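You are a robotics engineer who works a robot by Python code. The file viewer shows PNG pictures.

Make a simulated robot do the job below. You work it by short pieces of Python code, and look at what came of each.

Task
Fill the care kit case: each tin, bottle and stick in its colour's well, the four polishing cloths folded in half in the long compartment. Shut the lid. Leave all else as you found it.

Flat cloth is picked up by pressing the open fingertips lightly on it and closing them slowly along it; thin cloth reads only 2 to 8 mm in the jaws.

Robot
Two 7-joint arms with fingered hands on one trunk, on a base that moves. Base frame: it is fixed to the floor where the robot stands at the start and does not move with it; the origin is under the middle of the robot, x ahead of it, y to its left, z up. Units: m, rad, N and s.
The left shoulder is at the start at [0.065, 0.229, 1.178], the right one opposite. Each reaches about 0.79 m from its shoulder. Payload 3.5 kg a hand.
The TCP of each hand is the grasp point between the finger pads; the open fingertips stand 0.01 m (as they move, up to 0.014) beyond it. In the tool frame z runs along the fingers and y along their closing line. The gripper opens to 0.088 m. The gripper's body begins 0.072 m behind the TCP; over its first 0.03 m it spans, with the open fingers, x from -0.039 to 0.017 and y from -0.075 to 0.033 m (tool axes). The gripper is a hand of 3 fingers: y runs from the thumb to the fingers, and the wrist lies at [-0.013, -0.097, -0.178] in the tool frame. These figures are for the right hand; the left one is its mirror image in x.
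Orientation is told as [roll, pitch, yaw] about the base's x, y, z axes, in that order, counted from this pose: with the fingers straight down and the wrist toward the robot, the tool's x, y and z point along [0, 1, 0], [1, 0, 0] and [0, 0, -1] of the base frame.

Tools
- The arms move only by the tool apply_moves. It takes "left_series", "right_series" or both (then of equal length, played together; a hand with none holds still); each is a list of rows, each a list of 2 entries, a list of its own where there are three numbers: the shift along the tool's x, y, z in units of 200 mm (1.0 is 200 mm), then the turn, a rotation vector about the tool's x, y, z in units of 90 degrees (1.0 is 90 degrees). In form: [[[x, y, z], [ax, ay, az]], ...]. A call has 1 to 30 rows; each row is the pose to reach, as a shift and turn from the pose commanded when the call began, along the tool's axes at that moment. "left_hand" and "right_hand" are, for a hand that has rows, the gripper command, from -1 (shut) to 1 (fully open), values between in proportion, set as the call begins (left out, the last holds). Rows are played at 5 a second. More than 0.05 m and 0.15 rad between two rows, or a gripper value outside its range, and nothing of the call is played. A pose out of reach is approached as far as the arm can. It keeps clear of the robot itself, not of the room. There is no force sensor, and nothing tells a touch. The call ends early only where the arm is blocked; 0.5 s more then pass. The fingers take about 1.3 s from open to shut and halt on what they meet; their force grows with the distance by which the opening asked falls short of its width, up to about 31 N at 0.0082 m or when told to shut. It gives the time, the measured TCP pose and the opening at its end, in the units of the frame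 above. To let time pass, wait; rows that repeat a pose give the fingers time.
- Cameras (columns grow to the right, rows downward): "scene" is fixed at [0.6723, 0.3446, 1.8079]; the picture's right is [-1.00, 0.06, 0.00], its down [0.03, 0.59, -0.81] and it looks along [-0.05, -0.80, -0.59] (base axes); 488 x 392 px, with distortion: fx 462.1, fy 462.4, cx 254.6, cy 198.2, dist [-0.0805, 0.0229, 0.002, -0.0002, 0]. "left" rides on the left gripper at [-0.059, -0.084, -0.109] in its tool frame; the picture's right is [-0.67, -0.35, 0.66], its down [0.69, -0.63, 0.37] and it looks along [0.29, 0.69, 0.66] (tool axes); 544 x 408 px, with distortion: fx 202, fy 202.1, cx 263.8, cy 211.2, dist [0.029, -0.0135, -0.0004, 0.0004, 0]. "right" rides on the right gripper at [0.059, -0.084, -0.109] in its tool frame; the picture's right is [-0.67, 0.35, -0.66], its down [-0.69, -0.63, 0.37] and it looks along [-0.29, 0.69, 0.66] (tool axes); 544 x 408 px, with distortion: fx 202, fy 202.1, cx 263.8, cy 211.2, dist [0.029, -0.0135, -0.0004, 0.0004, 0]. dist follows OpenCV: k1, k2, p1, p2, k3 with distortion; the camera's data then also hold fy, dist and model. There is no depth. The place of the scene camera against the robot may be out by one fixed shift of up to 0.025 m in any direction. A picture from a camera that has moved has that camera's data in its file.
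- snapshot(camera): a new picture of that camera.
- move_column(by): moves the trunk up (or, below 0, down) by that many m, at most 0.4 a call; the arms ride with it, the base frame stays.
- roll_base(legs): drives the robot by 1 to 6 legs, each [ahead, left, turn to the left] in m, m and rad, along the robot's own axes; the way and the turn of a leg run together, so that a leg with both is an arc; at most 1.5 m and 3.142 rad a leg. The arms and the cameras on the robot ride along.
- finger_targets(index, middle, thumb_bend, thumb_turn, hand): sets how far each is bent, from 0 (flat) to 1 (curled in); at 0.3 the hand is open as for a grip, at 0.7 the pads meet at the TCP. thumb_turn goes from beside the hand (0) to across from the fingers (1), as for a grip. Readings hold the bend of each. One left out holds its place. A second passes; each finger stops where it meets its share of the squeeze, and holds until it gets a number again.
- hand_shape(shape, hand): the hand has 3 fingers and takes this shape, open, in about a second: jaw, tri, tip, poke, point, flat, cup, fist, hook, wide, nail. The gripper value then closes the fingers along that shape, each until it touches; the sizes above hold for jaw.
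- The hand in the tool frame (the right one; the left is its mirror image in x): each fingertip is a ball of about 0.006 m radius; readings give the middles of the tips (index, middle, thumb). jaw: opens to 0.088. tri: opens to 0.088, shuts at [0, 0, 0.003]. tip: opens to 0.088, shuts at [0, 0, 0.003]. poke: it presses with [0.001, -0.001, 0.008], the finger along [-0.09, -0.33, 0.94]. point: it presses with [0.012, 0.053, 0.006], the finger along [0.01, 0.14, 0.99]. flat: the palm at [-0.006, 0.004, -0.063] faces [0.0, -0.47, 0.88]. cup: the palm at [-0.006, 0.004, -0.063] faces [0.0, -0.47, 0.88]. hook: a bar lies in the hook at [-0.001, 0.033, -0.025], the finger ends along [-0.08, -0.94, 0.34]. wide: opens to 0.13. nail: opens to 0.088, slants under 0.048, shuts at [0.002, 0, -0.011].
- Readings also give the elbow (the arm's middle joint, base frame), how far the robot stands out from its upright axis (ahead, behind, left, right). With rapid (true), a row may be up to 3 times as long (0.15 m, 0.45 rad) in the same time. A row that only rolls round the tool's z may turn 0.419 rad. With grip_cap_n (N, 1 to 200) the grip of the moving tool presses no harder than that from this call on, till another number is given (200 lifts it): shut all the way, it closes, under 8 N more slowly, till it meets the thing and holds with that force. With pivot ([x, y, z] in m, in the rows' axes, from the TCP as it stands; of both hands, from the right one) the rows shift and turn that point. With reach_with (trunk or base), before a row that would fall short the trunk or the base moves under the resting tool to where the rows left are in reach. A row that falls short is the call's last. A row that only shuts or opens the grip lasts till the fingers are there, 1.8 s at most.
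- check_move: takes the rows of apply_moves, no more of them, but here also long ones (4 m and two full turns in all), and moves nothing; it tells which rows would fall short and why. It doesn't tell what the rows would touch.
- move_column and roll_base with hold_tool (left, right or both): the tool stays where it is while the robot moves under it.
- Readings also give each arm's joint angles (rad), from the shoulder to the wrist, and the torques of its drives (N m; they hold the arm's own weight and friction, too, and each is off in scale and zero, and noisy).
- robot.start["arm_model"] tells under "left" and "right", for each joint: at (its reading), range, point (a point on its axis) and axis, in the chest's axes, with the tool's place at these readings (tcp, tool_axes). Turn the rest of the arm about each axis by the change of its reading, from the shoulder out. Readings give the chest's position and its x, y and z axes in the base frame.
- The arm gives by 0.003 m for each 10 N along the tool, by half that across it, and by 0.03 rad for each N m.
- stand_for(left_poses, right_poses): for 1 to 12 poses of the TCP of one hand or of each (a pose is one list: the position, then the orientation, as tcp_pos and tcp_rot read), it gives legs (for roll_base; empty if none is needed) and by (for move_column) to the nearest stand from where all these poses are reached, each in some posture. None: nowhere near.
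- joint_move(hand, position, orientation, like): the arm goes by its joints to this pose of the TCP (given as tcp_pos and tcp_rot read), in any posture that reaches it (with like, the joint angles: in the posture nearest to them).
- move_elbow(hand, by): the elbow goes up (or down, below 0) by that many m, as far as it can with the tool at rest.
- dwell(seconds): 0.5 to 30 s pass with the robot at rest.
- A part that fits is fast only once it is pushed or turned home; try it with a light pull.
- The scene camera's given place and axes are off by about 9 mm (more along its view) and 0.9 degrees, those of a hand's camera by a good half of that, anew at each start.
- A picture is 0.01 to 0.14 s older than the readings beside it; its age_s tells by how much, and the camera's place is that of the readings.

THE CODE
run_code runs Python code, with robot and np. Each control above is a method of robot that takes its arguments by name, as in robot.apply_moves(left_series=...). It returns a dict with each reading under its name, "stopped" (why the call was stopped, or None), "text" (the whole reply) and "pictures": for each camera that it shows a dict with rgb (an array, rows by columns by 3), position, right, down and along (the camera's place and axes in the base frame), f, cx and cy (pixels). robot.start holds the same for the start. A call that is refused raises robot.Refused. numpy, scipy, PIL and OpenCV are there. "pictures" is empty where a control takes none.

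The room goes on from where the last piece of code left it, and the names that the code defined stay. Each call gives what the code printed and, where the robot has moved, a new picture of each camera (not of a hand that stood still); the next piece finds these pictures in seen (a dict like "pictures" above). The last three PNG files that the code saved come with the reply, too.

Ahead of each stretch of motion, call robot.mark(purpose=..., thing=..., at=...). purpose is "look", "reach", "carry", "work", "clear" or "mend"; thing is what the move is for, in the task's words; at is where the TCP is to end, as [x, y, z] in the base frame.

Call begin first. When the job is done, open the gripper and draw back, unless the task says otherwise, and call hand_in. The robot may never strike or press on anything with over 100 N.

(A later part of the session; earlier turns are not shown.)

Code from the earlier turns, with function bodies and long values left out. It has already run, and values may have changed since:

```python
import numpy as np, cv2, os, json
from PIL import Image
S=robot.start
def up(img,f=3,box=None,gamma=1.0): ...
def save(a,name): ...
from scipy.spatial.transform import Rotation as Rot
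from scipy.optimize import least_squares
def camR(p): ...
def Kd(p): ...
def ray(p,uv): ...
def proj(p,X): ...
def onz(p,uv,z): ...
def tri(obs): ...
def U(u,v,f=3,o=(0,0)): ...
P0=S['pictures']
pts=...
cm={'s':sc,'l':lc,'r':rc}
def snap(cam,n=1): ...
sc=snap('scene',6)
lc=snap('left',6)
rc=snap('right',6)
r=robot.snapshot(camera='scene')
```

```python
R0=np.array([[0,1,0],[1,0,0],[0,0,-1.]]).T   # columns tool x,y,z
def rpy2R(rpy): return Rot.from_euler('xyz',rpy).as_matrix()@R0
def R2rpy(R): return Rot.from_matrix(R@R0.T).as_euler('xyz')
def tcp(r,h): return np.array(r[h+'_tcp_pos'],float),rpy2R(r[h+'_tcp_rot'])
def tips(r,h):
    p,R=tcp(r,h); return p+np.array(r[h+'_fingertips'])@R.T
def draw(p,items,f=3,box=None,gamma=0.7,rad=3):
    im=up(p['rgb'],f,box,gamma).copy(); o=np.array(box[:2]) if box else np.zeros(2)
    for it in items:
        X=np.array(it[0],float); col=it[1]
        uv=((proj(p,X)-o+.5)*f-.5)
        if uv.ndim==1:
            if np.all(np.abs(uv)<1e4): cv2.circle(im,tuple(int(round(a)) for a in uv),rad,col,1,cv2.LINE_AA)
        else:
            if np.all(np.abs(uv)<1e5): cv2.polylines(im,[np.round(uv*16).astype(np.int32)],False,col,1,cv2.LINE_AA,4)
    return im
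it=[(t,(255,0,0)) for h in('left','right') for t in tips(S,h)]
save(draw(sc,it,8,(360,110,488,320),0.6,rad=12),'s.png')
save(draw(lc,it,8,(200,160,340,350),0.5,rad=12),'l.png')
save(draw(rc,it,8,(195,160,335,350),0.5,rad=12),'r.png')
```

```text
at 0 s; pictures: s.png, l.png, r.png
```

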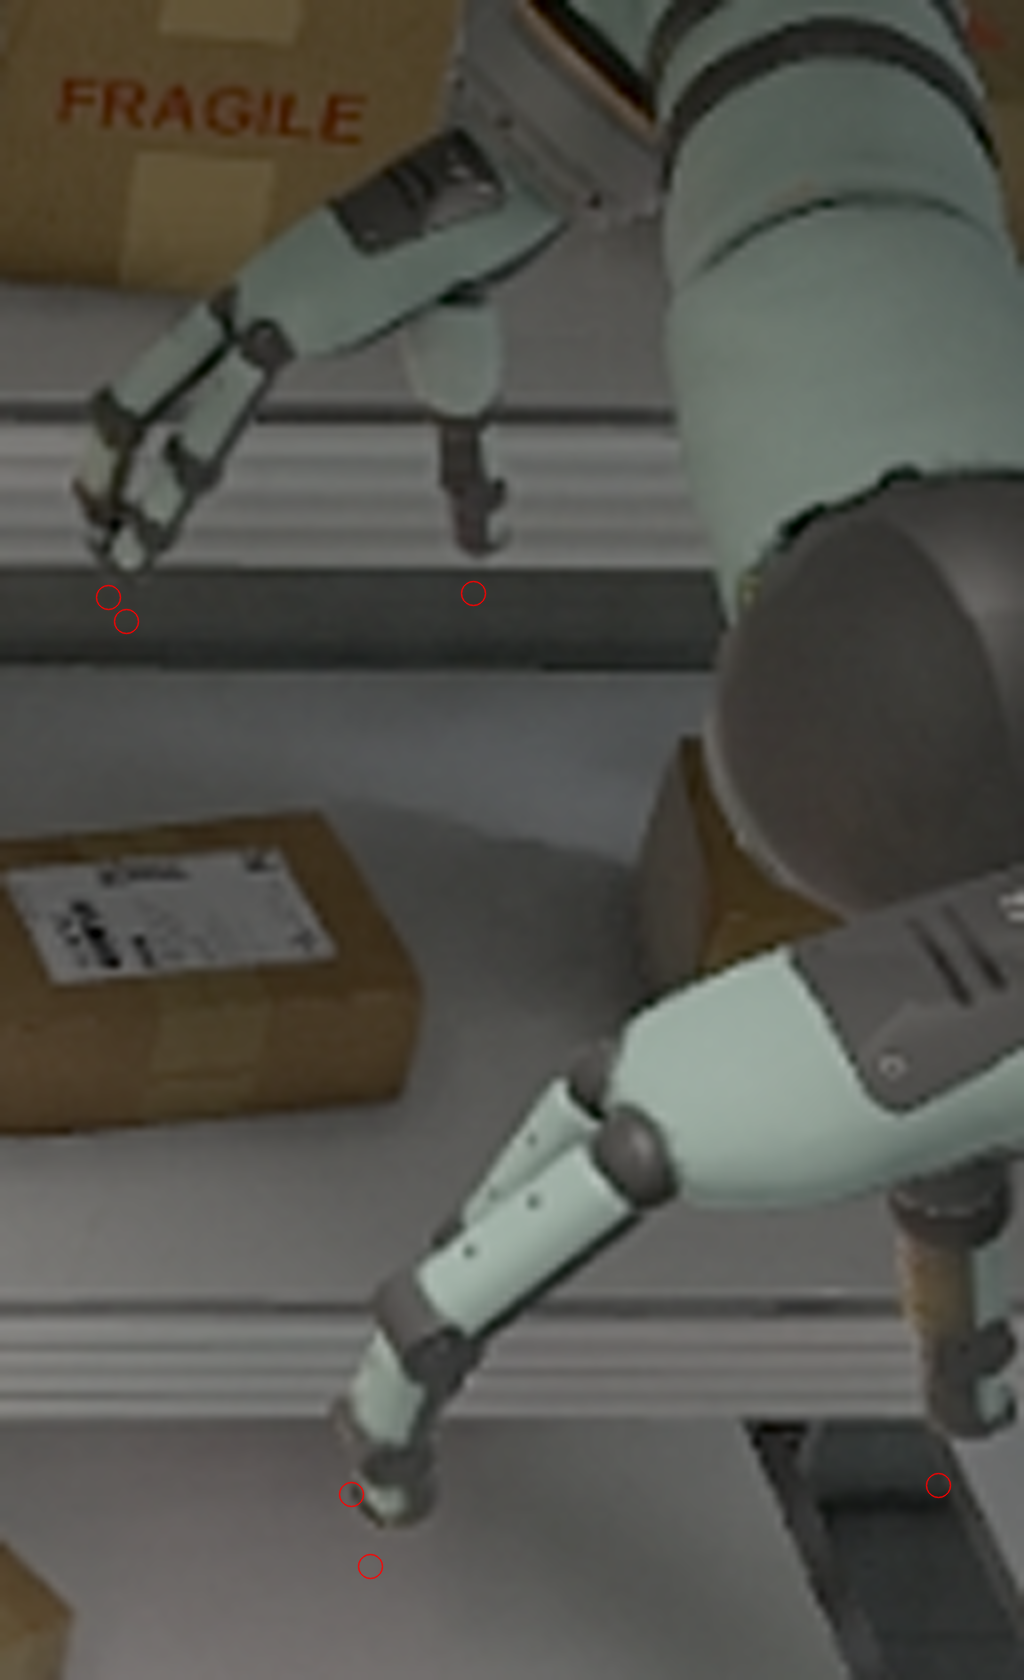

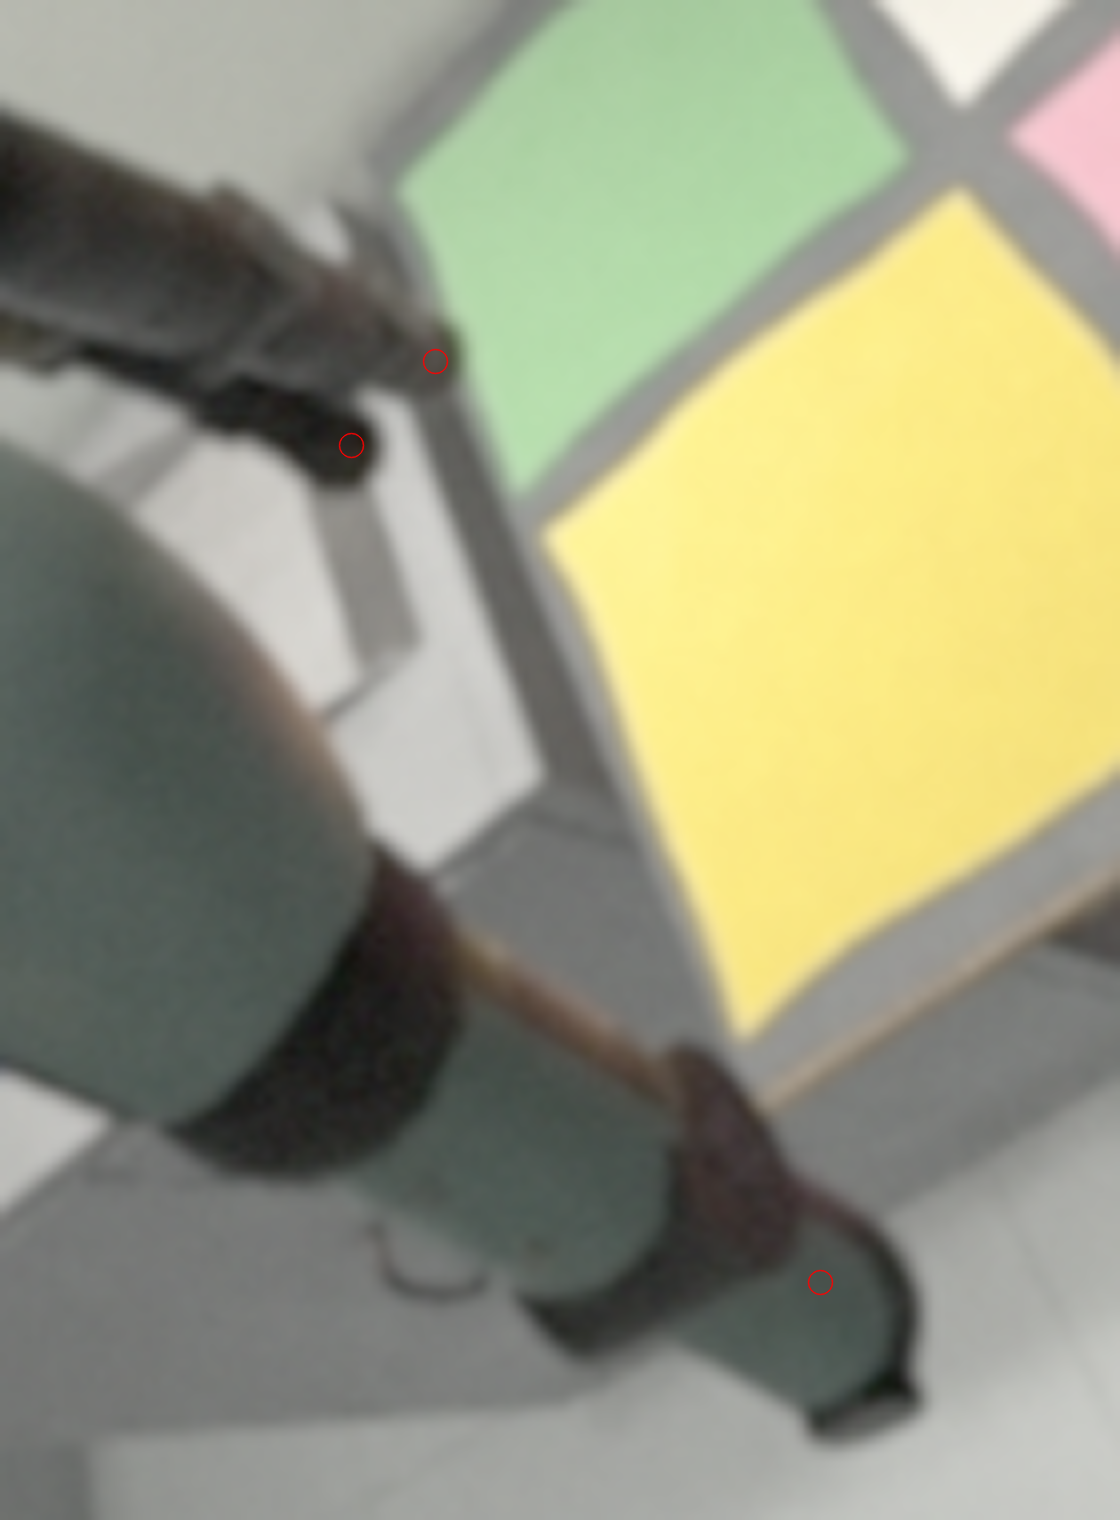

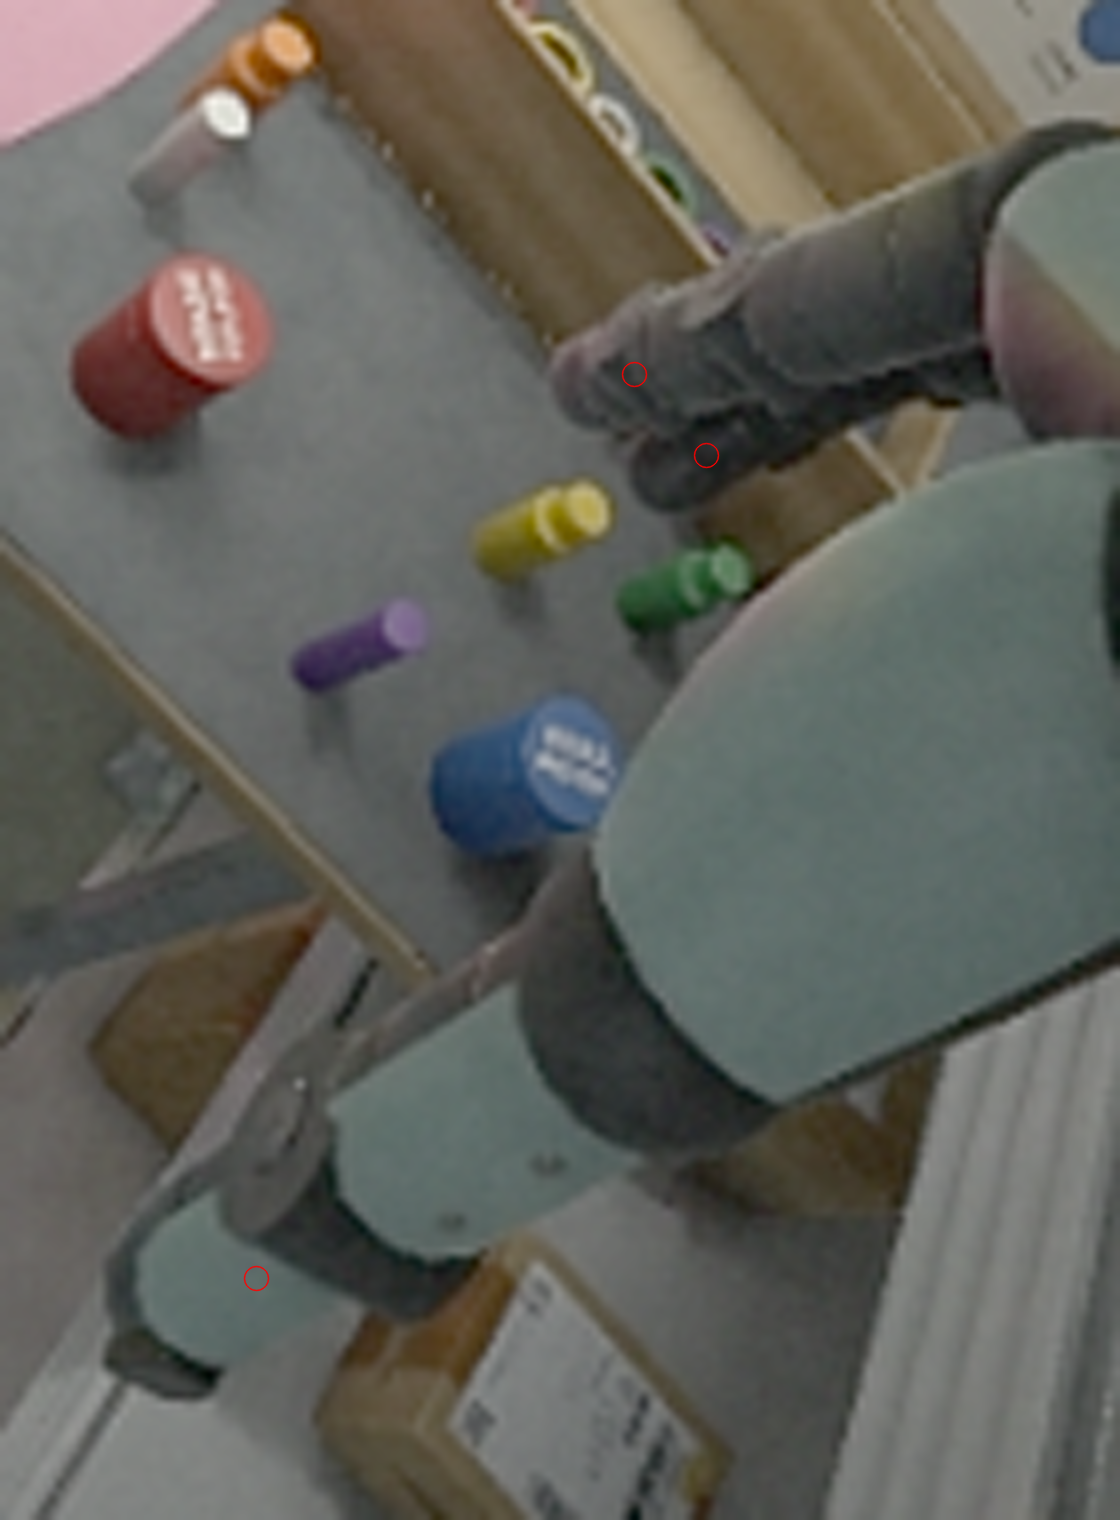

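```python
save(up(sc['rgb'],7,(35,115,235,330),0.7),'s.png')
save(up(lc['rgb'],6,(280,0,544,190),0.7),'l.png')
```

```text
at 0 s; pictures: s.png, l.png
```

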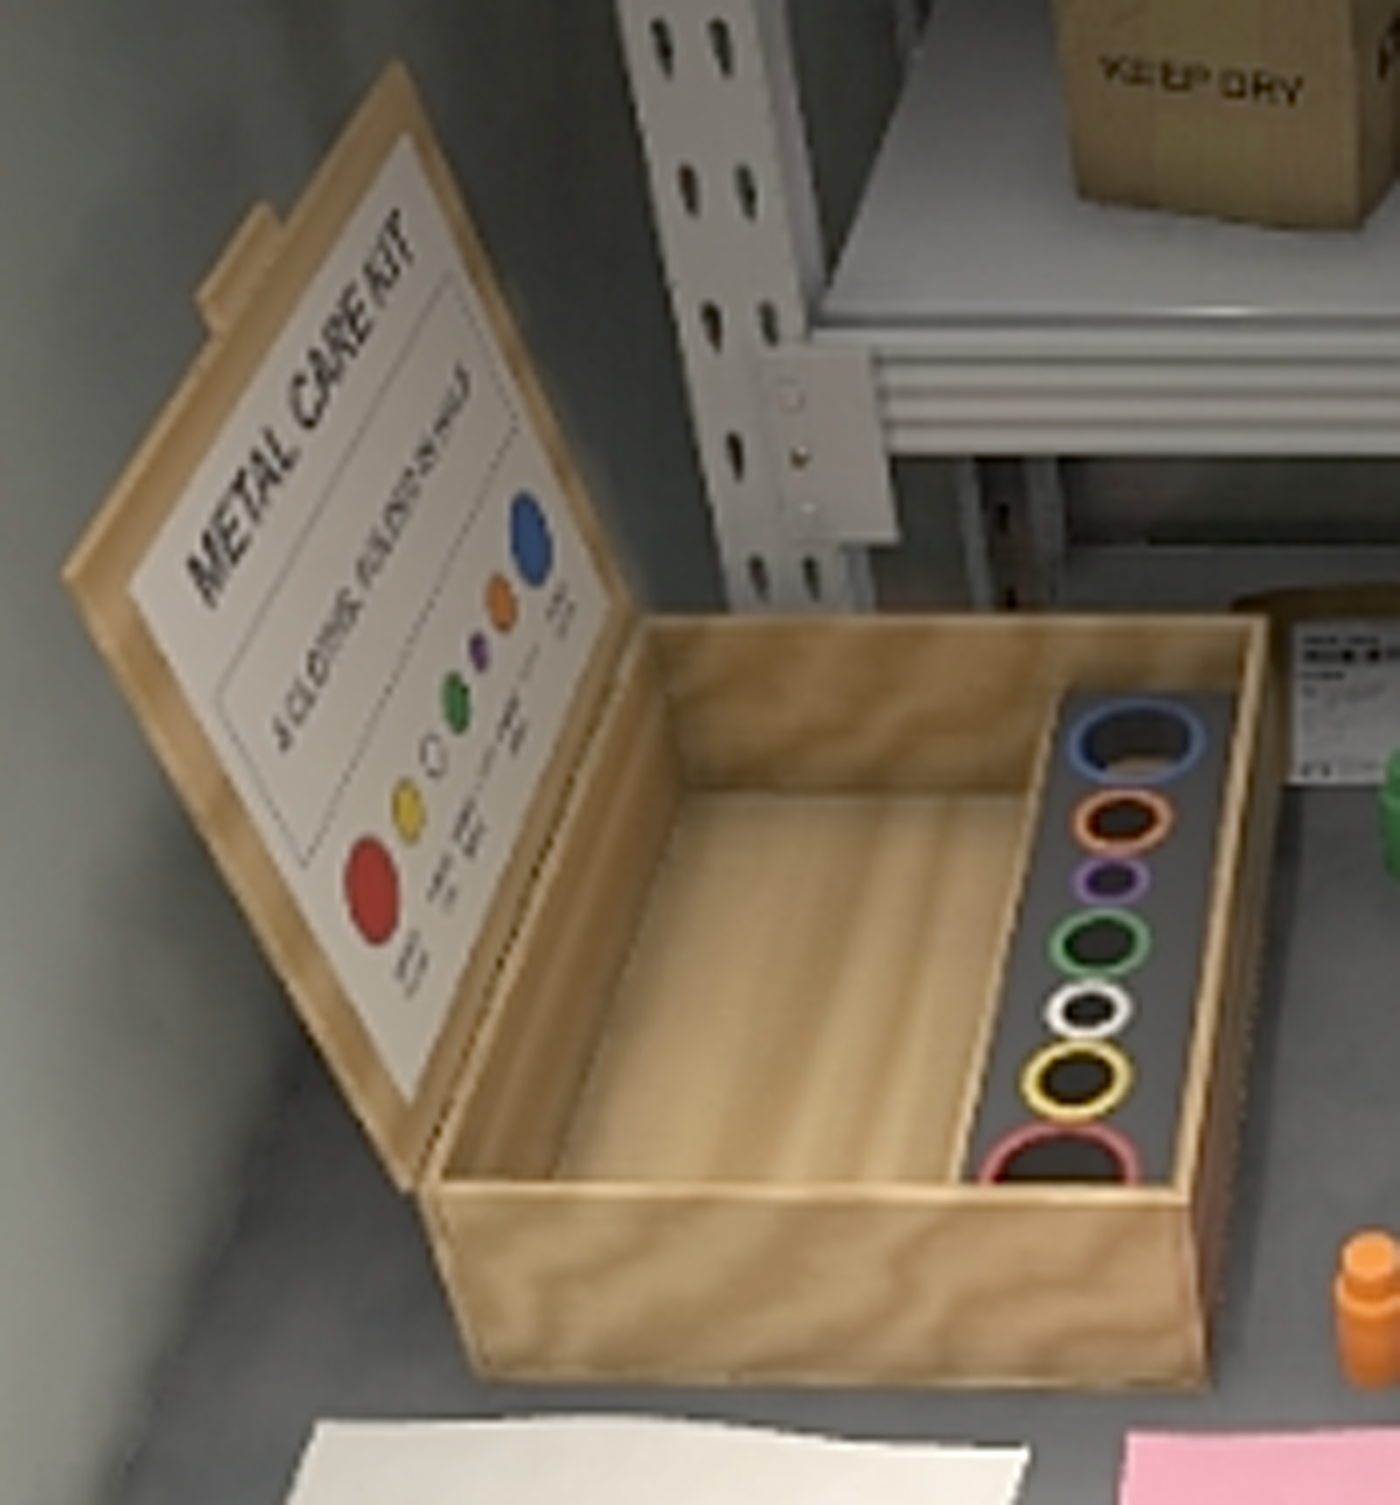

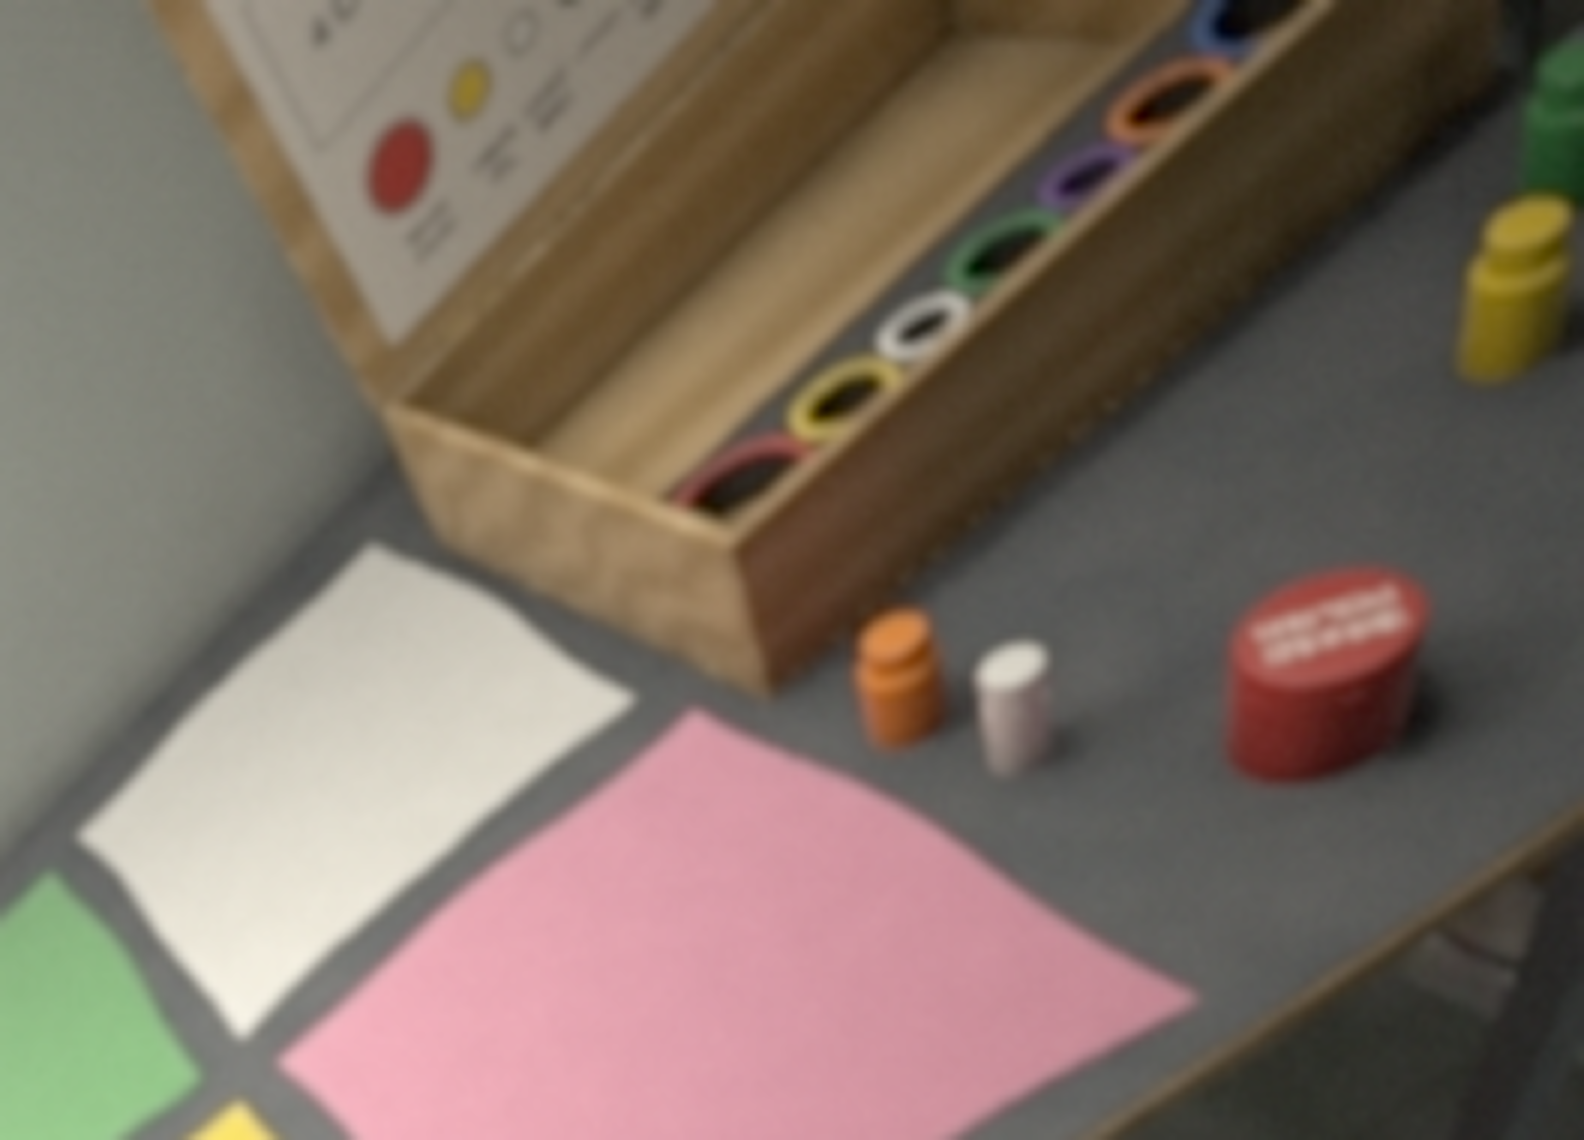

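```python
PIC={}; OBS=[]; FIX=[]   # OBS: (pic,name,uv,sigma) ; FIX: (pic,X,uv,sigma)
def addpic(key,p,cam,stand=0): 
    q=dict(p); q['cam']=cam; q['stand']=stand; PIC[key]=q
addpic('s0',sc,'scene'); addpic('l0',lc,'left'); addpic('r0',rc,'right')
def add(key,f,o,d,s=0.4):
    for n,uv in d.items(): OBS.append((key,n,U(uv[0],uv[1],f,o),s*(uv[2] if len(uv)>2 else 1)))
add('s0',7,(35,115),dict(labTL=(128,594),labTR=(408,131),labBL=(411,1106),labBR=(611,603),d_red=(372,890),d_yellow=(407,810),d_white=(434,758),d_green=(457,703),d_purple=(480,652),d_orange=(502,603),d_blue=(532,539),
 w_blue=(1137,743),w_orange=(1122,821),w_purple=(1110,880),w_green=(1099,943),w_white=(1089,1009),w_yellow=(1076,1078),w_red=(1060,1178,3),
 cNLt=(1191,1203),cNLb=(1209,1390),cFLb=(481,1380),cNRt=(1271,617),cFLt=(420,1192,2),floorFR=(684,791,2),whiteFR=(317,1421),whiteNR=(1031,1449),pinkFR=(1128,1432)),0.3)
add('s0',8,(160,195),dict(t_green=(614,234),t_yellow=(716,355),t_blue=(965,270),t_purple=(1011,423),t_red=(939,671),t_orange=(569,793),t_white=(724,782),pinkNR=(1131,1025),tabNR=(1113,259)),0.3)
add('l0',6,(280,0),dict(labBL=(394,347),d_red=(400,164),d_yellow=(470,90),d_white=(520,34),w_yellow=(846,399),w_white=(924,326),w_green=(1003,253),w_purple=(1085,179),w_orange=(1172,100),
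 cNLt=(735,548,2),cNLb=(771,697),cFLb=(447,548,2),floorFR=(955,35,2),whiteFR=(373,541),whiteNR=(639,697),pinkFR=(694,705),pinkNR=(1203,998),pinkFL=(274,1062),whiteNL=(243,1043),whiteFL=(73,835),greenFR=(50,868),greenNR=(204,1078),yellowFR=(240,1098),
 t_orange=(897,634),t_white=(1013,664),t_red=(1331,626),t_yellow=(1528,225)),0.4)
add('l0',3,(0,0),dict(pinkNL=(1122,706),yellowNR=(1095,730),yellowFL=(803,681),yellowNL=(879,870),greenFL=(748,552),greenNL=(795,667)),0.5)
add('r0',7,(190,50),dict(labTL=(1035,180),labTR=(1342,671),labBL=(665,512),d_red=(801,493),d_yellow=(846,557),d_white=(877,605),d_green=(909,650),d_purple=(940,693),d_orange=(971,736),d_blue=(1013,794),
 w_white=(572,882,2),w_yellow=(525,822,2),cNLt=(390,668),whiteNR=(296,701),pinkFR=(271,737),whiteFL=(243,196),greenFR=(201,152),
 t_orange=(287,809),t_white=(232,872),t_red=(220,1046),t_yellow=(549,1215),t_green=(675,1269),t_purple=(390,1317),t_blue=(538,1435)),0.3)
add('r0',3,(0,0),dict(pinkNR=(513,576),pinkFL=(520,266),pinkNL=(258,307),whiteNL=(537,257),yellowNR=(213,269),yellowFR=(494,238),greenNR=(513,227),greenFL=(520,33)),0.5)
TL,TR=tips(S,'left'),tips(S,'right')
FIX=[('s0',TR[0],U(128,548,8,(360,110)),1.0),('s0',TR[2],U(483,528,8,(360,110)),1.0),('s0',TL[1],U(393,1493,8,(360,110)),1.5),('s0',TL[2],U(972,1402,8,(360,110)),1.5),
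('l0',TL[0],U(428,361,8,(200,160)),1.2),('l0',TL[1],U(342,450,8,(200,160)),1.2),('r0',TR[0],U(592,385,8,(195,160)),1.2),('r0',TR[1],U(668,472,8,(195,160)),1.2)]
CAL={c:np.zeros(6) for c in('scene','left','right')}; STD={0:np.zeros(3)}
def cor(p,cam=None,cal=None,std=None):
    cal=CAL if cal is None else cal; cam=cam or p['cam']; c=cal[cam]; R=camR(p)
    u,s_,vt=np.linalg.svd(R); R=u@vt
    q=dict(p); pos=p['position']+R@c[:3]; R2=R@Rot.from_rotvec(c[3:]).as_matrix()
    q['position']=pos; q['right'],q['down'],q['along']=R2.T
    return q
CLOTH=[c+k for c in('pink','white','yellow','green') for k in('NR','FR','FL','NL')]
def zgroup(n):
    if n in CLOTH: return 'zc'
    if n in('cNLb','cFLb','tabNR','cNRb'): return 'zt'
    if n.startswith('w_'): return 'zw'
    if n.startswith('t_'): return 'zi'
    if n in('cNLt','cNRt','cFLt','cFRt'): return 'zr'
PT={}; ZG=dict(zc=0.902,zt=0.90,zw=0.945,zi=0.96,zr=1.0)
def BA(verbose=True):
    global PT,ZG
    names=sorted({o[1] for o in OBS})
    for n in names:
        if n not in PT:
            ob=[(cor(PIC[o[0]]),o[2]) for o in OBS if o[1]==n]
            PT[n]=tri(ob)[0] if len(ob)>1 else onz(ob[0][0],ob[0][1],ZG.get(zgroup(n),1.0))
    cams=list(CAL); zk=list(ZG); idx={n:i for i,n in enumerate(names)}
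    x0=np.r_[np.concatenate([CAL[c] for c in cams]),[ZG[k] for k in zk],np.concatenate([PT[n] for n in names])]
    def un(x): return {c:x[6*i:6*i+6] for i,c in enumerate(cams)},dict(zip(zk,x[18:18+len(zk)])),x[18+len(zk):].reshape(-1,3)
    by={k:[o for o in OBS if o[0]==k] for k in PIC}
    def res(x,det=False):
        cal,zg,X=un(x); r=[]; D=[]
        for k,ob in by.items():
            p=cor(PIC[k],cal=cal)
            if ob:
                e=proj(p,X[[idx[o[1]] for o in ob]])-np.array([o[2] for o in ob])
                r.append((e/np.array([o[3] for o in ob])[:,None]).ravel())
                if det: D+=[(k,o[1],ee) for o,ee in zip(ob,e)]
            for fx in FIX:
                if fx[0]==k:
                    e=proj(p,fx[1])-fx[2]; r.append(e/fx[3])
                    if det: D.append((k,'fix',e))
        for n in names:
            g=zgroup(n)
            if g: r.append([(X[idx[n],2]-zg[g])/(0.002 if g=='zi' else 0.0005)])
            else: r.append([(X[idx[n],2]-1.0)/1.0])
        r.append([(zg['zc']-zg['zt']-0.0015)/0.001])
        r.append(cal['scene']/np.r_[[0.015]*3,[0.01]*3])
        for c in('left','right'): r.append(cal[c]/np.r_[[0.003]*3,[0.006]*3])
        return D if det else np.concatenate(r)
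    s=least_squares(res,x0,loss='soft_l1',f_scale=2.0,x_scale=0.001)
    cal,ZG,X=un(s.x); CAL.update(cal); PT.update(dict(zip(names,X)))
    C=np.linalg.inv(s.jac.T@s.jac); sd=np.sqrt(np.diag(C))
    if verbose:
        print('cost',s.cost,len(s.fun)); 
        for i,c in enumerate(cams): print(c,CAL[c],'+-',sd[6*i:6*i+6])
        print({k:round(v,4) for k,v in ZG.items()},sd[18:18+len(zk)])
        for k,n,e in res(s.x,True):
            if np.abs(e).max()>0.8: print('  ',k,n,np.round(e,1))
    return dict(zip(names,sd[18+len(zk):].reshape(-1,3)))
sd=BA()
for n in sorted(PT): print(n,PT[n],sd[n])
```

```text
cost 30.522142432616537 285
scene [-0.0009  0.0072  0.0091 -0.0074  0.0011  0.0091] +- [0.004  0.003  0.0047 0.0029 0.0038 0.0032]
left [-0.0001 -0.0005  0.0057 -0.0025  0.0029  0.0028] +- [0.001  0.0009 0.0019 0.0037 0.0035 0.0023]
right [ 0.0046 -0.0011 -0.0029  0.0015 -0.0037 -0.0037] +- [0.001  0.0009 0.0015 0.0031 0.0034 0.0027]
{'zc': np.float64(0.9039), 'zt': np.float64(0.9032), 'zw': np.float64(0.9675), 'zi': np.float64(0.9563), 'zr': np.float64(1.0007)} [0.0028 0.0029 0.0027 0.0026 0.0024]
   s0 fix [0.7 1.2]
   l0 cNLt [-0.8 -0.3]
   l0 cFLb [ 0.1 -0.8]
   l0 pinkFR [0.2 0.8]
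   l0 pinkNL [ 0.2 -0.9]
cFLb [ 1.0028 -0.416   0.9032] [0.0049 0.003  0.003 ]
cFLt [ 1.0028 -0.4151  1.0007] [0.0049 0.0034 0.0024]
cNLb [ 0.7469 -0.3958  0.9034] [0.0032 0.0022 0.0029]
cNLt [ 0.7454 -0.3941  1.0007] [0.003  0.0018 0.0023]
cNRt [ 0.7194 -0.7106  1.0007] [0.0032 0.0037 0.0024]
d_blue [ 0.9966 -0.6732  1.0822] [0.0046 0.0038 0.0027]
d_green [ 1.0055 -0.5749  1.0812] [0.0046 0.0033 0.0025]
d_orange [ 1.0004 -0.6331  1.0818] [0.0046 0.0036 0.0026]
d_purple [ 1.0028 -0.6038  1.0816] [0.0046 0.0034 0.0026]
d_red [ 1.0136 -0.4751  1.0823] [0.0046 0.0028 0.0024]
d_white [ 1.0076 -0.5444  1.081 ] [0.0046 0.0031 0.0025]
d_yellow [ 1.0104 -0.5154  1.0819] [0.0046 0.003  0.0025]
floorFR [ 0.9746 -0.7264  0.9096] [0.0055 0.0061 0.0054]
greenFL [1.1064 0.1272 0.9039] [0.0071 0.0039 0.0028]
greenFR [ 1.0809 -0.1218  0.904 ] [0.0062 0.0027 0.0028]
greenNL [0.8508 0.1512 0.9039] [0.0052 0.0037 0.0028]
greenNR [ 0.8298 -0.0951  0.904 ] [0.0043 0.0022 0.0028]
labBL [ 1.0054 -0.4347  1.0213] [0.0046 0.0027 0.0026]
labBR [ 0.9922 -0.7415  1.    ] [0.4006 1.3592 1.    ]
labTL [ 1.0438 -0.4378  1.2356] [0.0045 0.0027 0.0021]
labTR [ 1.0203 -0.7143  1.2371] [0.0045 0.0038 0.0023]
pinkFL [ 0.7997 -0.1297  0.9038] [0.004  0.0021 0.0028]
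pinkFR [ 0.7742 -0.379   0.9041] [0.0034 0.002  0.0028]
pinkNL [ 0.5476 -0.1047  0.9038] [0.0026 0.0017 0.0028]
pinkNR [ 0.5227 -0.3519  0.9037] [0.0021 0.0015 0.0027]
t_blue [ 0.543  -0.6376  0.9563] [0.0024 0.0027 0.0029]
t_green [ 0.6648 -0.6676  0.9558] [0.003  0.0031 0.0029]
t_orange [ 0.687  -0.4059  0.9575] [0.0028 0.0017 0.0025]
t_purple [ 0.536  -0.5595  0.9556] [0.0022 0.0022 0.0027]
t_red [ 0.5714 -0.4484  0.9568] [0.0023 0.0017 0.0025]
t_white [ 0.6406 -0.408   0.9563] [0.0026 0.0017 0.0025]
t_yellow [ 0.6322 -0.5988  0.9561] [0.0027 0.0026 0.0028]
tabNR [ 0.479  -0.7016  0.9032] [0.0026 0.0035 0.003 ]
w_blue [ 0.7752 -0.6743  0.9675] [0.0035 0.0036 0.0028]
w_green [ 0.7854 -0.5567  0.9675] [0.0034 0.0028 0.0027]
w_orange [ 0.7792 -0.6273  0.9674] [0.0034 0.0031 0.0027]
w_purple [ 0.7826 -0.5915  0.9675] [0.0034 0.0029 0.0027]
w_red [ 0.7939 -0.439   0.9675] [0.004  0.0037 0.0028]
w_white [ 0.7877 -0.5219  0.9676] [0.0034 0.0026 0.0027]
w_yellow [ 0.7906 -0.4867  0.9675] [0.0034 0.0024 0.0027]
whiteFL [ 1.0871 -0.1504  0.9039] [0.0063 0.0027 0.0028]
whiteFR [ 1.0574 -0.4012  0.9039] [0.0052 0.003  0.0028]
whiteNL [ 0.8282 -0.1265  0.9038] [0.0042 0.0021 0.0028]
whiteNR [ 0.8067 -0.3744  0.9038] [0.0036 0.0021 0.0028]
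yellowFL [0.823  0.1505 0.9039] [0.0049 0.0037 0.0028]
yellowFR [ 0.7973 -0.1006  0.904 ] [0.004  0.0021 0.0028]
yellowNL [0.5678 0.1748 0.9039] [0.0032 0.0031 0.0028]
yellowNR [ 0.545  -0.0734  0.9039] [0.0026 0.0018 0.0028]
at 0 s; pictures: none, as the robot has not moved
```

```python
s0,l0,r0=[cor(PIC[k]) for k in('s0','l0','r0')]
def plane(p,a,b):
    n=np.cross(ray(p,a),ray(p,b)); n/=np.linalg.norm(n); return n,n@p['position']
def hit(p,uv,pl):
    r=ray(p,uv); return p['position']+r*(pl[1]-pl[0]@p['position'])/(pl[0]@r)
for nm,sa,sb,ra,rb in [('beam top',(460,485),(1330,485),(1020,850),(985,1224)),('beam bot',(487,540),(1330,540),(945,870),(853,1224))]:
    pl=plane(r0,U(*ra),U(*rb)); print(nm,hit(s0,U(*sa),pl),hit(s0,U(*sb),pl))
print('table edge',[onz(r0,U(*a),0.903) for a in[(0,85),(400,495),(745,835)]],onz(l0,U(890,890),0.903))
print('table far',[onz(r0,U(*a),0.903) for a in[(540,30),(800,375)]], onz(s0,U(70,1170),0.903))
print('leg feet',onz(r0,U(172,583),0),onz(r0,U(500,865),0),onz(l0,U(1147,857),0),onz(l0,U(1560,620),0))
print('cabinet',onz(r0,U(150,490),0),onz(r0,U(0,350),0),onz(r0,U(315,435),0))
for z in(0.15,0.25,0.35): print('base',z,[onz(l0,U(*a),z) for a in[(1295,1145),(1530,1020),(1325,1115),(1485,1040)]],onz(r0,U(22,893),z))
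AM=S['arm_model']
def chest(r):
    A=np.array(r['chest axes']).T; u,_,vt=np.linalg.svd(A); return np.array(r['chest position']),u@vt
def fk(h,q,ch,full=False):
    m=AM[h]; R=np.eye(3); t=np.zeros(3); P=[];Ax=[]
    for i in range(7):
        a=np.array(m['axis'][i]); a=a/np.linalg.norm(a); p=np.array(m['point'][i])
        P.append(R@p+t); Ax.append(R@a)
        Ri=Rot.from_rotvec(a*(q[i]-m['at'][i])).as_matrix()
        t=R@(p-Ri@p)+t; R=R@Ri
    T=np.array(m['tool_axes']).T; u,_,vt=np.linalg.svd(T); T=u@vt
    p=ch[1]@(R@np.array(m['tcp'])+t)+ch[0]; Rt=ch[1]@R@T
    if full: return p,Rt,np.array(P)@ch[1].T+ch[0],np.array(Ax)@ch[1].T
    return p,Rt
for h in('left','right'):
    p,R,P,Ax=fk(h,S[h+'_joint angles'],chest(S),True); print(h,p,R2rpy(R)); print(P)
```

```text
beam top [ 0.8445 -0.5361  1.2553] [-0.3331 -1.438   0.6368]
beam bot [ 0.8748 -0.7804  1.0407] [ 0.0595 -0.7166  1.0436]
table edge [array([0.5363, 0.0755, 0.903 ]), array([ 0.5106, -0.2586,  0.903 ]), array([ 0.4842, -0.6466,  0.903 ])] [0.5459 0.1742 0.903 ]
table far [array([1.1551, 0.134 , 0.903 ]), array([ 1.1126, -0.393 ,  0.903 ])] [ 1.137  -0.2125  0.903 ]
leg feet [0.6402 0.0766 0.    ] [ 0.584  -0.6668  0.    ] [0.6437 0.0774 0.    ] [ 0.5861 -0.6646  0.    ]
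cabinet [0.7387 0.2265 0.    ] [0.7618 0.5221 0.    ] [1.0335 0.1992 0.    ]
base 0.15 [array([0.2187, 0.1635, 0.15  ]), array([ 0.2209, -0.1741,  0.15  ]), array([0.2314, 0.1039, 0.15  ]), array([ 0.2243, -0.1182,  0.15  ])] [ 0.2182 -0.1985  0.15  ]
base 0.25 [array([0.2268, 0.1429, 0.25  ]), array([ 0.2288, -0.1689,  0.25  ]), array([0.2385, 0.0879, 0.25  ]), array([ 0.232 , -0.1172,  0.25  ])] [ 0.2194 -0.215   0.25  ]
base 0.35 [array([0.2348, 0.1223, 0.35  ]), array([ 0.2367, -0.1636,  0.35  ]), array([0.2456, 0.0719, 0.35  ]), array([ 0.2396, -0.1162,  0.35  ])] [ 0.2206 -0.2315  0.35  ]
left [ 0.3999 -0.0464  1.3506] [-0.0004 -0.0015  0.0007]
[[ 0.0518  0.173   1.1436]
 [ 0.0654  0.2292  1.1783]
 [ 0.1128  0.2372  1.2548]
 [ 0.2262  0.2269  1.4345]
 [ 0.2603  0.1499  1.4804]
 [ 0.3028 -0.0337  1.5282]
 [ 0.336  -0.0336  1.4844]]
right [ 0.3123 -0.4547  1.2457] [-0.0011 -0.002   0.0003]
[[ 0.0519 -0.173   1.1436]
 [ 0.0691 -0.2299  1.1752]
 [ 0.1354 -0.2107  1.2335]
 [ 0.2887 -0.1929  1.3799]
 [ 0.2782 -0.2839  1.4082]
 [ 0.2151 -0.4672  1.4234]
 [ 0.2484 -0.4672  1.3796]]
at 0 s; pictures: none, as the robot has not moved
```

```python
TH=-0.0815
RT=Rot.from_euler('z',TH).as_matrix()
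def W(u,v,z): return RT@np.array([u,v,z],float)
def T(X): return np.array(X)@RT
for n in sorted(PT):
    if n[:2] in('t_','w_') or n[0]=='c' or n in CLOTH or n.startswith('lab'): print(n,T(PT[n]))
pL,RL=tcp(S,'left'); pR,RR=tcp(S,'right')
def intool(p,uv,P,R,x):
    n=R[:,0]; X=hit(p,uv,(n,n@P+x)); return (X-P)@R
print('left hand outline')
for nm,uv,x in[('tip',(393,1493),.009),('tipout',(352,1490),.009),('dist out',(335,1410),.009),('pip out',(375,1305),.009),('pip in',(470,1370),.009),('mcp',(635,1150),.015),('mcp out',(600,1100),.009),('back',(625,1030),.0),('back2',(790,950),.01),('palm',(780,1205),.02),('thumb',(972,1402),0),('thumb out',(1017,1400),0),('thumb base',(950,1200),0)]:
    print(nm,intool(s0,U(*uv,8,(360,110)),pL,RL,x))
print('right hand outline')
for nm,uv,x in[('tip',(128,548),.005),('thumb',(483,528),0),('thumb out',(510,500),0),('thumb mid out',(500,350),0.0),('thumb in',(405,340),0),('cuff',(600,220),0),('cuff2',(660,205),0),('cuff top',(455,70),0)]:
    print(nm,intool(s0,U(*uv,8,(360,110)),pR,RR,x))
plv=lambda v:(RT[:,1],v)
print('beam',T(hit(s0,U(800,485),plv(-0.708))),T(hit(s0,U(800,540),plv(-0.708))),'upright',T(hit(s0,U(410,540),plv(-0.708))),T(hit(s0,U(470,540),plv(-0.708))))
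for a in[(567,430),(688,442),(853,442),(963,437),(1067,433),(1240,440)]: print('box foot',T(onz(s0,U(*a),1.10)))
for a in[(560,320),(680,330),(850,358),(968,358),(1070,298),(1250,310)]: print('box top',T(hit(s0,U(*a),plv(-0.775))))
print(robot.check_move(right_series=[[[0.3,0.5,0.8],[0,0,0]]]))
print(robot.stand_for(left_poses=[list(W(1.0,-0.40,1.04))+[0,0,TH],list(W(0.9,-0.40,0.93))+[0,0,TH]],right_poses=[list(W(1.0,-0.58,1.04))+[0,0,TH],list(W(0.9,-0.58,0.93))+[0,0,TH]]))
```

```text
cFLb [ 1.0334 -0.333   0.9032]
cFLt [ 1.0333 -0.3321  1.0007]
cNLb [ 0.7766 -0.3337  0.9034]
cNLt [ 0.775  -0.3321  1.0007]
cNRt [ 0.7748 -0.6497  1.0007]
greenFL [1.0924 0.2169 0.9039]
greenFR [ 1.0873 -0.0334  0.904 ]
greenNL [0.8357 0.22   0.9039]
greenNR [ 0.8348 -0.0272  0.904 ]
labBL [ 1.0374 -0.3514  1.0213]
labBR [ 1.0492 -0.6582  1.    ]
labTL [ 1.076  -0.3514  1.2356]
labTR [ 1.0751 -0.6289  1.2371]
pinkFL [ 0.8076 -0.0642  0.9038]
pinkFR [ 0.8025 -0.3147  0.9041]
pinkNL [ 0.5543 -0.0598  0.9038]
pinkNR [ 0.5497 -0.3082  0.9037]
t_blue [ 0.5931 -0.5913  0.9563]
t_green [ 0.7169 -0.6112  0.9558]
t_orange [ 0.7177 -0.3487  0.9575]
t_purple [ 0.5798 -0.514   0.9556]
t_red [ 0.606  -0.4004  0.9568]
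t_white [ 0.6717 -0.3545  0.9563]
t_yellow [ 0.6789 -0.5454  0.9561]
w_blue [ 0.8275 -0.609   0.9675]
w_green [ 0.8282 -0.491   0.9675]
w_orange [ 0.8277 -0.5618  0.9674]
w_purple [ 0.8282 -0.5259  0.9675]
w_red [ 0.827  -0.3729  0.9675]
w_white [ 0.8276 -0.4561  0.9676]
w_yellow [ 0.8276 -0.4207  0.9675]
whiteFL [ 1.0957 -0.0614  0.9039]
whiteFR [ 1.0865 -0.3138  0.9039]
whiteNL [ 0.8358 -0.0587  0.9038]
whiteNR [ 0.8345 -0.3074  0.9038]
yellowFL [0.808  0.217  0.9039]
yellowFR [ 0.8029 -0.0354  0.904 ]
yellowNL [0.5517 0.2204 0.9039]
yellowNR [ 0.5491 -0.0287  0.9039]
left hand outline
tip [0.009  0.0507 0.0028]
tipout [0.009  0.0577 0.0014]
dist out [ 0.009   0.0642 -0.0177]
pip out [ 0.009   0.0623 -0.0409]
pip in [ 0.009   0.0439 -0.0249]
mcp [ 0.015   0.032  -0.0765]
mcp out [ 0.009   0.0361 -0.0812]
back [ 0.      0.03   -0.0865]
back2 [ 0.01    0.0148 -0.1094]
palm [ 0.02    0.0097 -0.0684]
thumb [-0.     -0.0508  0.0009]
thumb out [-0.     -0.0588  0.0011]
thumb base [-0.     -0.0327 -0.0466]
right hand outline
tip [ 0.005   0.0508 -0.0012]
thumb [ 0.     -0.0496  0.0007]
thumb out [-0.     -0.0554 -0.0081]
thumb mid out [-0.     -0.0426 -0.0557]
thumb in [-0.     -0.016  -0.0598]
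cuff [-0.     -0.0614 -0.0937]
cuff2 [ 0.     -0.0766 -0.0976]
cuff top [-0.     -0.014  -0.1378]
beam [ 0.6325 -0.708   1.1032] [ 0.632  -0.708   1.0408] upright [ 1.0116 -0.708   1.0396] [ 0.9524 -0.708   1.0397]
box foot [ 0.8664 -0.8161  1.1   ]
box foot [ 0.743  -0.7924  1.1   ]
box foot [ 0.5798 -0.7932  1.1   ]
box foot [ 0.4699 -0.804   1.1   ]
box foot [ 0.3647 -0.8133  1.1   ]
box foot [ 0.1927 -0.8024  1.1   ]
box top [ 0.855  -0.775   1.2405]
box top [ 0.7443 -0.775   1.23  ]
box top [ 0.5862 -0.775   1.2015]
box top [ 0.4759 -0.775   1.2021]
box top [ 0.3875 -0.775   1.2636]
box top [ 0.22   -0.775   1.2537]
{'stopped': None, 'text': 'every row is in reach\nright fingertips at the last pose, as now bent (base frame): [[0.463, -0.389, 1.083], [0.464, -0.403, 1.082], [0.364, -0.395, 1.084]]', 'every row is in reach': '', 'right fingertips at the last pose, as now bent (base frame)': [[0.463, -0.389, 1.083], [0.464, -0.403, 1.082], [0.364, -0.395, 1.084]], 'pictures': {}}
{'stopped': None, 'text': 'legs: [[0.375, -0.375, 0.0], [0.0, 0.0, -0.262]]\nby: 0.0', 'legs': [[0.375, -0.375, 0.0], [0.0, 0.0, -0.262]], 'by': 0.0, 'pictures': {}}
at 0 s; pictures: scene
```

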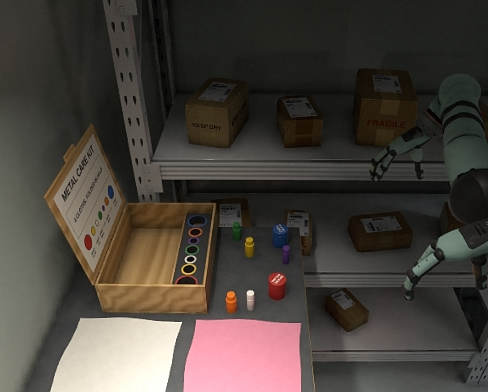

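```python
ST=dict(S); LOG=[]
def upd(r):
    global ST
    for k,v in r.items():
        if k not in('pictures','text'): ST[k]=v
    LOG.append({k:v for k,v in r.items() if k!='pictures'})
    return r
def ori(yaw=0,tilt=0,roll=0):
    # yaw in the table's axes; tilt>0: fingers point forward
    return RT@Rot.from_euler('z',yaw).as_matrix()@Rot.from_euler('y',-tilt).as_matrix()@Rot.from_euler('x',roll).as_matrix()@R0
def show(r=None,hs=('left','right')):
    r=r or ST
    if r.get('stopped'): print('STOPPED',r['stopped'])
    for h in hs:
        p,R=tcp(r,h)
        print(h,'uvz',T(p),'rpy',R2rpy(RT.T@R),'w',r[h+'_grip_width'],'elbow',np.round(T(r[h+'_elbow']),3),'q',r[h+'_joint angles'])
    b=r['robot x, y, heading']; print('t',r['clock'],'base',T([b[0],b[1],0])[:2],round(b[2]-TH,4),'chest',T(r['chest position']),r['chest axes'][0],r['stands out'])
def plan(wps,vmax=0.04,wmax=0.12,acc=0.016,blend=0.04,start=None,vlim=None):
    """wps: {hand:[(p,R),...]} equal lengths. vlim: top speed per segment (m a row). -> {hand:[(p,R)]}"""
    hs=list(wps); k=vmax/wmax; st=start or {h:tcp(ST,h) for h in hs}
    n=len(wps[hs[0]]); V=[np.concatenate([np.r_[st[h][0],0,0,0] for h in hs])]
    for i in range(n):
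        V.append(np.concatenate([np.r_[wps[h][i][0],k*Rot.from_matrix(st[h][1].T@wps[h][i][1]).as_rotvec()] for h in hs]))
    V=np.array(V); nrm=lambda d:np.linalg.norm(d.reshape(d.shape[:-1]+(-1,3)),axis=-1).max(-1)
    vlim=vlim or [vmax]*n; bl=blend if np.ndim(blend) else [blend]*n
    pts=[V[0]]; vl=[vlim[0]]
    def line(b,v):
        a=pts[-1]; m=max(2,int(nrm(b-a)/0.001))
        for t in np.linspace(0,1,m+1)[1:]: pts.append(a+(b-a)*t); vl.append(v)
    for i in range(1,n):
        la,lb=nrm(V[i]-V[i-1]),nrm(V[i+1]-V[i]); d=min(bl[i-1],la*0.5,lb*0.5)
        a=V[i]+(V[i-1]-V[i])*d/max(la,1e-9); b=V[i]+(V[i+1]-V[i])*d/max(lb,1e-9)
        line(a,vlim[i-1])
        for t in np.linspace(0,1,30)[1:]:
            pts.append((1-t)**2*a+2*t*(1-t)*V[i]+t*t*b); vl.append(vlim[i-1]*(1-t)+vlim[i]*t)
    line(V[-1],vlim[-1])
    pts=np.array(pts); ds=np.maximum(nrm(np.diff(pts,axis=0)),1e-9); v=np.array(vl,float); v[0]=v[-1]=0
    for i in range(1,len(v)): v[i]=min(v[i],np.sqrt(v[i-1]**2+2*acc*ds[i-1]))
    for i in range(len(v)-2,-1,-1): v[i]=min(v[i],np.sqrt(v[i+1]**2+2*acc*ds[i]))
    t=np.r_[0,np.cumsum(2*ds/(v[1:]+v[:-1]))]; N=max(1,int(np.ceil(t[-1])))
    ts=np.linspace(0,t[-1],N+1)[1:]
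    Q=np.stack([np.interp(ts,t,pts[:,j]) for j in range(pts.shape[1])],1)
    return {h:[(q[6*j:6*j+3],st[h][1]@Rot.from_rotvec(q[6*j+3:6*j+6]/k).as_matrix()) for q in Q] for j,h in enumerate(hs)}
def rows(poses,st):
    p0,Rs=st
    return [[list(map(float,(p-p0)@Rs/0.2)),list(map(float,Rot.from_matrix(Rs.T@R).as_rotvec()/(np.pi/2)))] for p,R in poses]
def play(tr,grip=None,start=None,check=False,**kw):
    st=start or {h:tcp(ST,h) for h in tr}
    a={h+'_series':rows(tr[h],st[h]) for h in tr}
    if check: 
        r=robot.check_move(**a); print(len(next(iter(tr.values()))),'rows;',r['text'].split('\n')[0] if 'every row' in r['text'] else r['text']); return r
    for h,g in (grip or {}).items(): a[h+'_hand']=float(g)
    r=upd(robot.apply_moves(**a,**kw))
    if r.get('stopped'): print('STOPPED:',r['stopped'])
    return r
def gv(w): return float(np.clip(2*w/0.088-1,-1,1))
def ik(h,p,R,ch,q0,elb=None,w=0.02):
    rg=np.array(AM[h]['range'])
    def f(q):
        a,B,P,_=fk(h,q,ch,True)
        e=[(a-p)*10,Rot.from_matrix(B@R.T).as_rotvec()*2]
        e.append((q-q0)*w*0.3 if elb is None else (P[3]-elb)*w*3)
        return np.concatenate(e)
    s=least_squares(f,np.clip(q0,rg[:,0]+.06,rg[:,1]-.06),bounds=(rg[:,0]+.05,rg[:,1]-.05))
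    a,B,P,_=fk(h,s.x,ch,True)
    return s.x,np.linalg.norm(a-p),Rot.from_matrix(B@R.T).magnitude(),P
def chest_at(u,v,yaw=0,dz=0):
    Rz=Rot.from_euler('z',TH+yaw).as_matrix(); c=chest(S)
    return W(u,v,0)+Rz@(c[0]+[0,0.003,dz]),Rz@c[1]
ch=chest_at(0.20,-0.10)
q=np.array(S['right_joint angles'])
for nm,X in[('hover',(0.593,-0.591,1.05)),('blue',(0.593,-0.591,0.945)),('bw',(0.8275,-0.609,1.06)),('bw',(0.8275,-0.609,0.98)),('red',(0.606,-0.40,0.945)),('rw',(0.8275,-0.373,0.98))]:
    q,e1,e2,P=ik('right',W(*X),ori(-0.1),ch,q); print(nm,np.round(q,2),round(e1,4),round(e2,3),'elbow',T(P[3]),'wrist',T(P[5]))
```

```text
hover [ 2.    0.28  1.85  2.07 -0.53 -2.01 -1.15] 0.0 0.0 elbow [ 0.5652 -0.3159  1.247 ] wrist [ 0.4954 -0.594   1.2278]
blue [ 1.81  0.25  2.06  2.08 -0.3  -1.93 -1.3 ] 0.0 0.0 elbow [ 0.5764 -0.3243  1.1799] wrist [ 0.4954 -0.594   1.1228]
bw [ 1.81  0.43  1.79  1.02 -0.63 -1.58 -0.55] 0.0 0.0 elbow [ 0.571  -0.3752  1.2026] wrist [ 0.7299 -0.612   1.2379]
bw [ 1.67  0.37  1.84  1.06 -0.54 -1.48 -0.66] 0.0 0.0 elbow [ 0.5743 -0.3704  1.1552] wrist [ 0.7299 -0.612   1.1579]
red [ 2.19 -0.35  2.39  2.45 -0.33 -1.55 -1.28] 0.0 0.0 elbow [ 0.4973 -0.1306  1.2139] wrist [ 0.5084 -0.403   1.1228]
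rw [ 2.03 -0.23  2.14  1.55 -0.82 -1.18 -0.67] 0.0 0.0 elbow [ 0.5308 -0.1725  1.1967] wrist [ 0.7299 -0.376   1.1579]
at 0 s; pictures: none, as the robot has not moved
```

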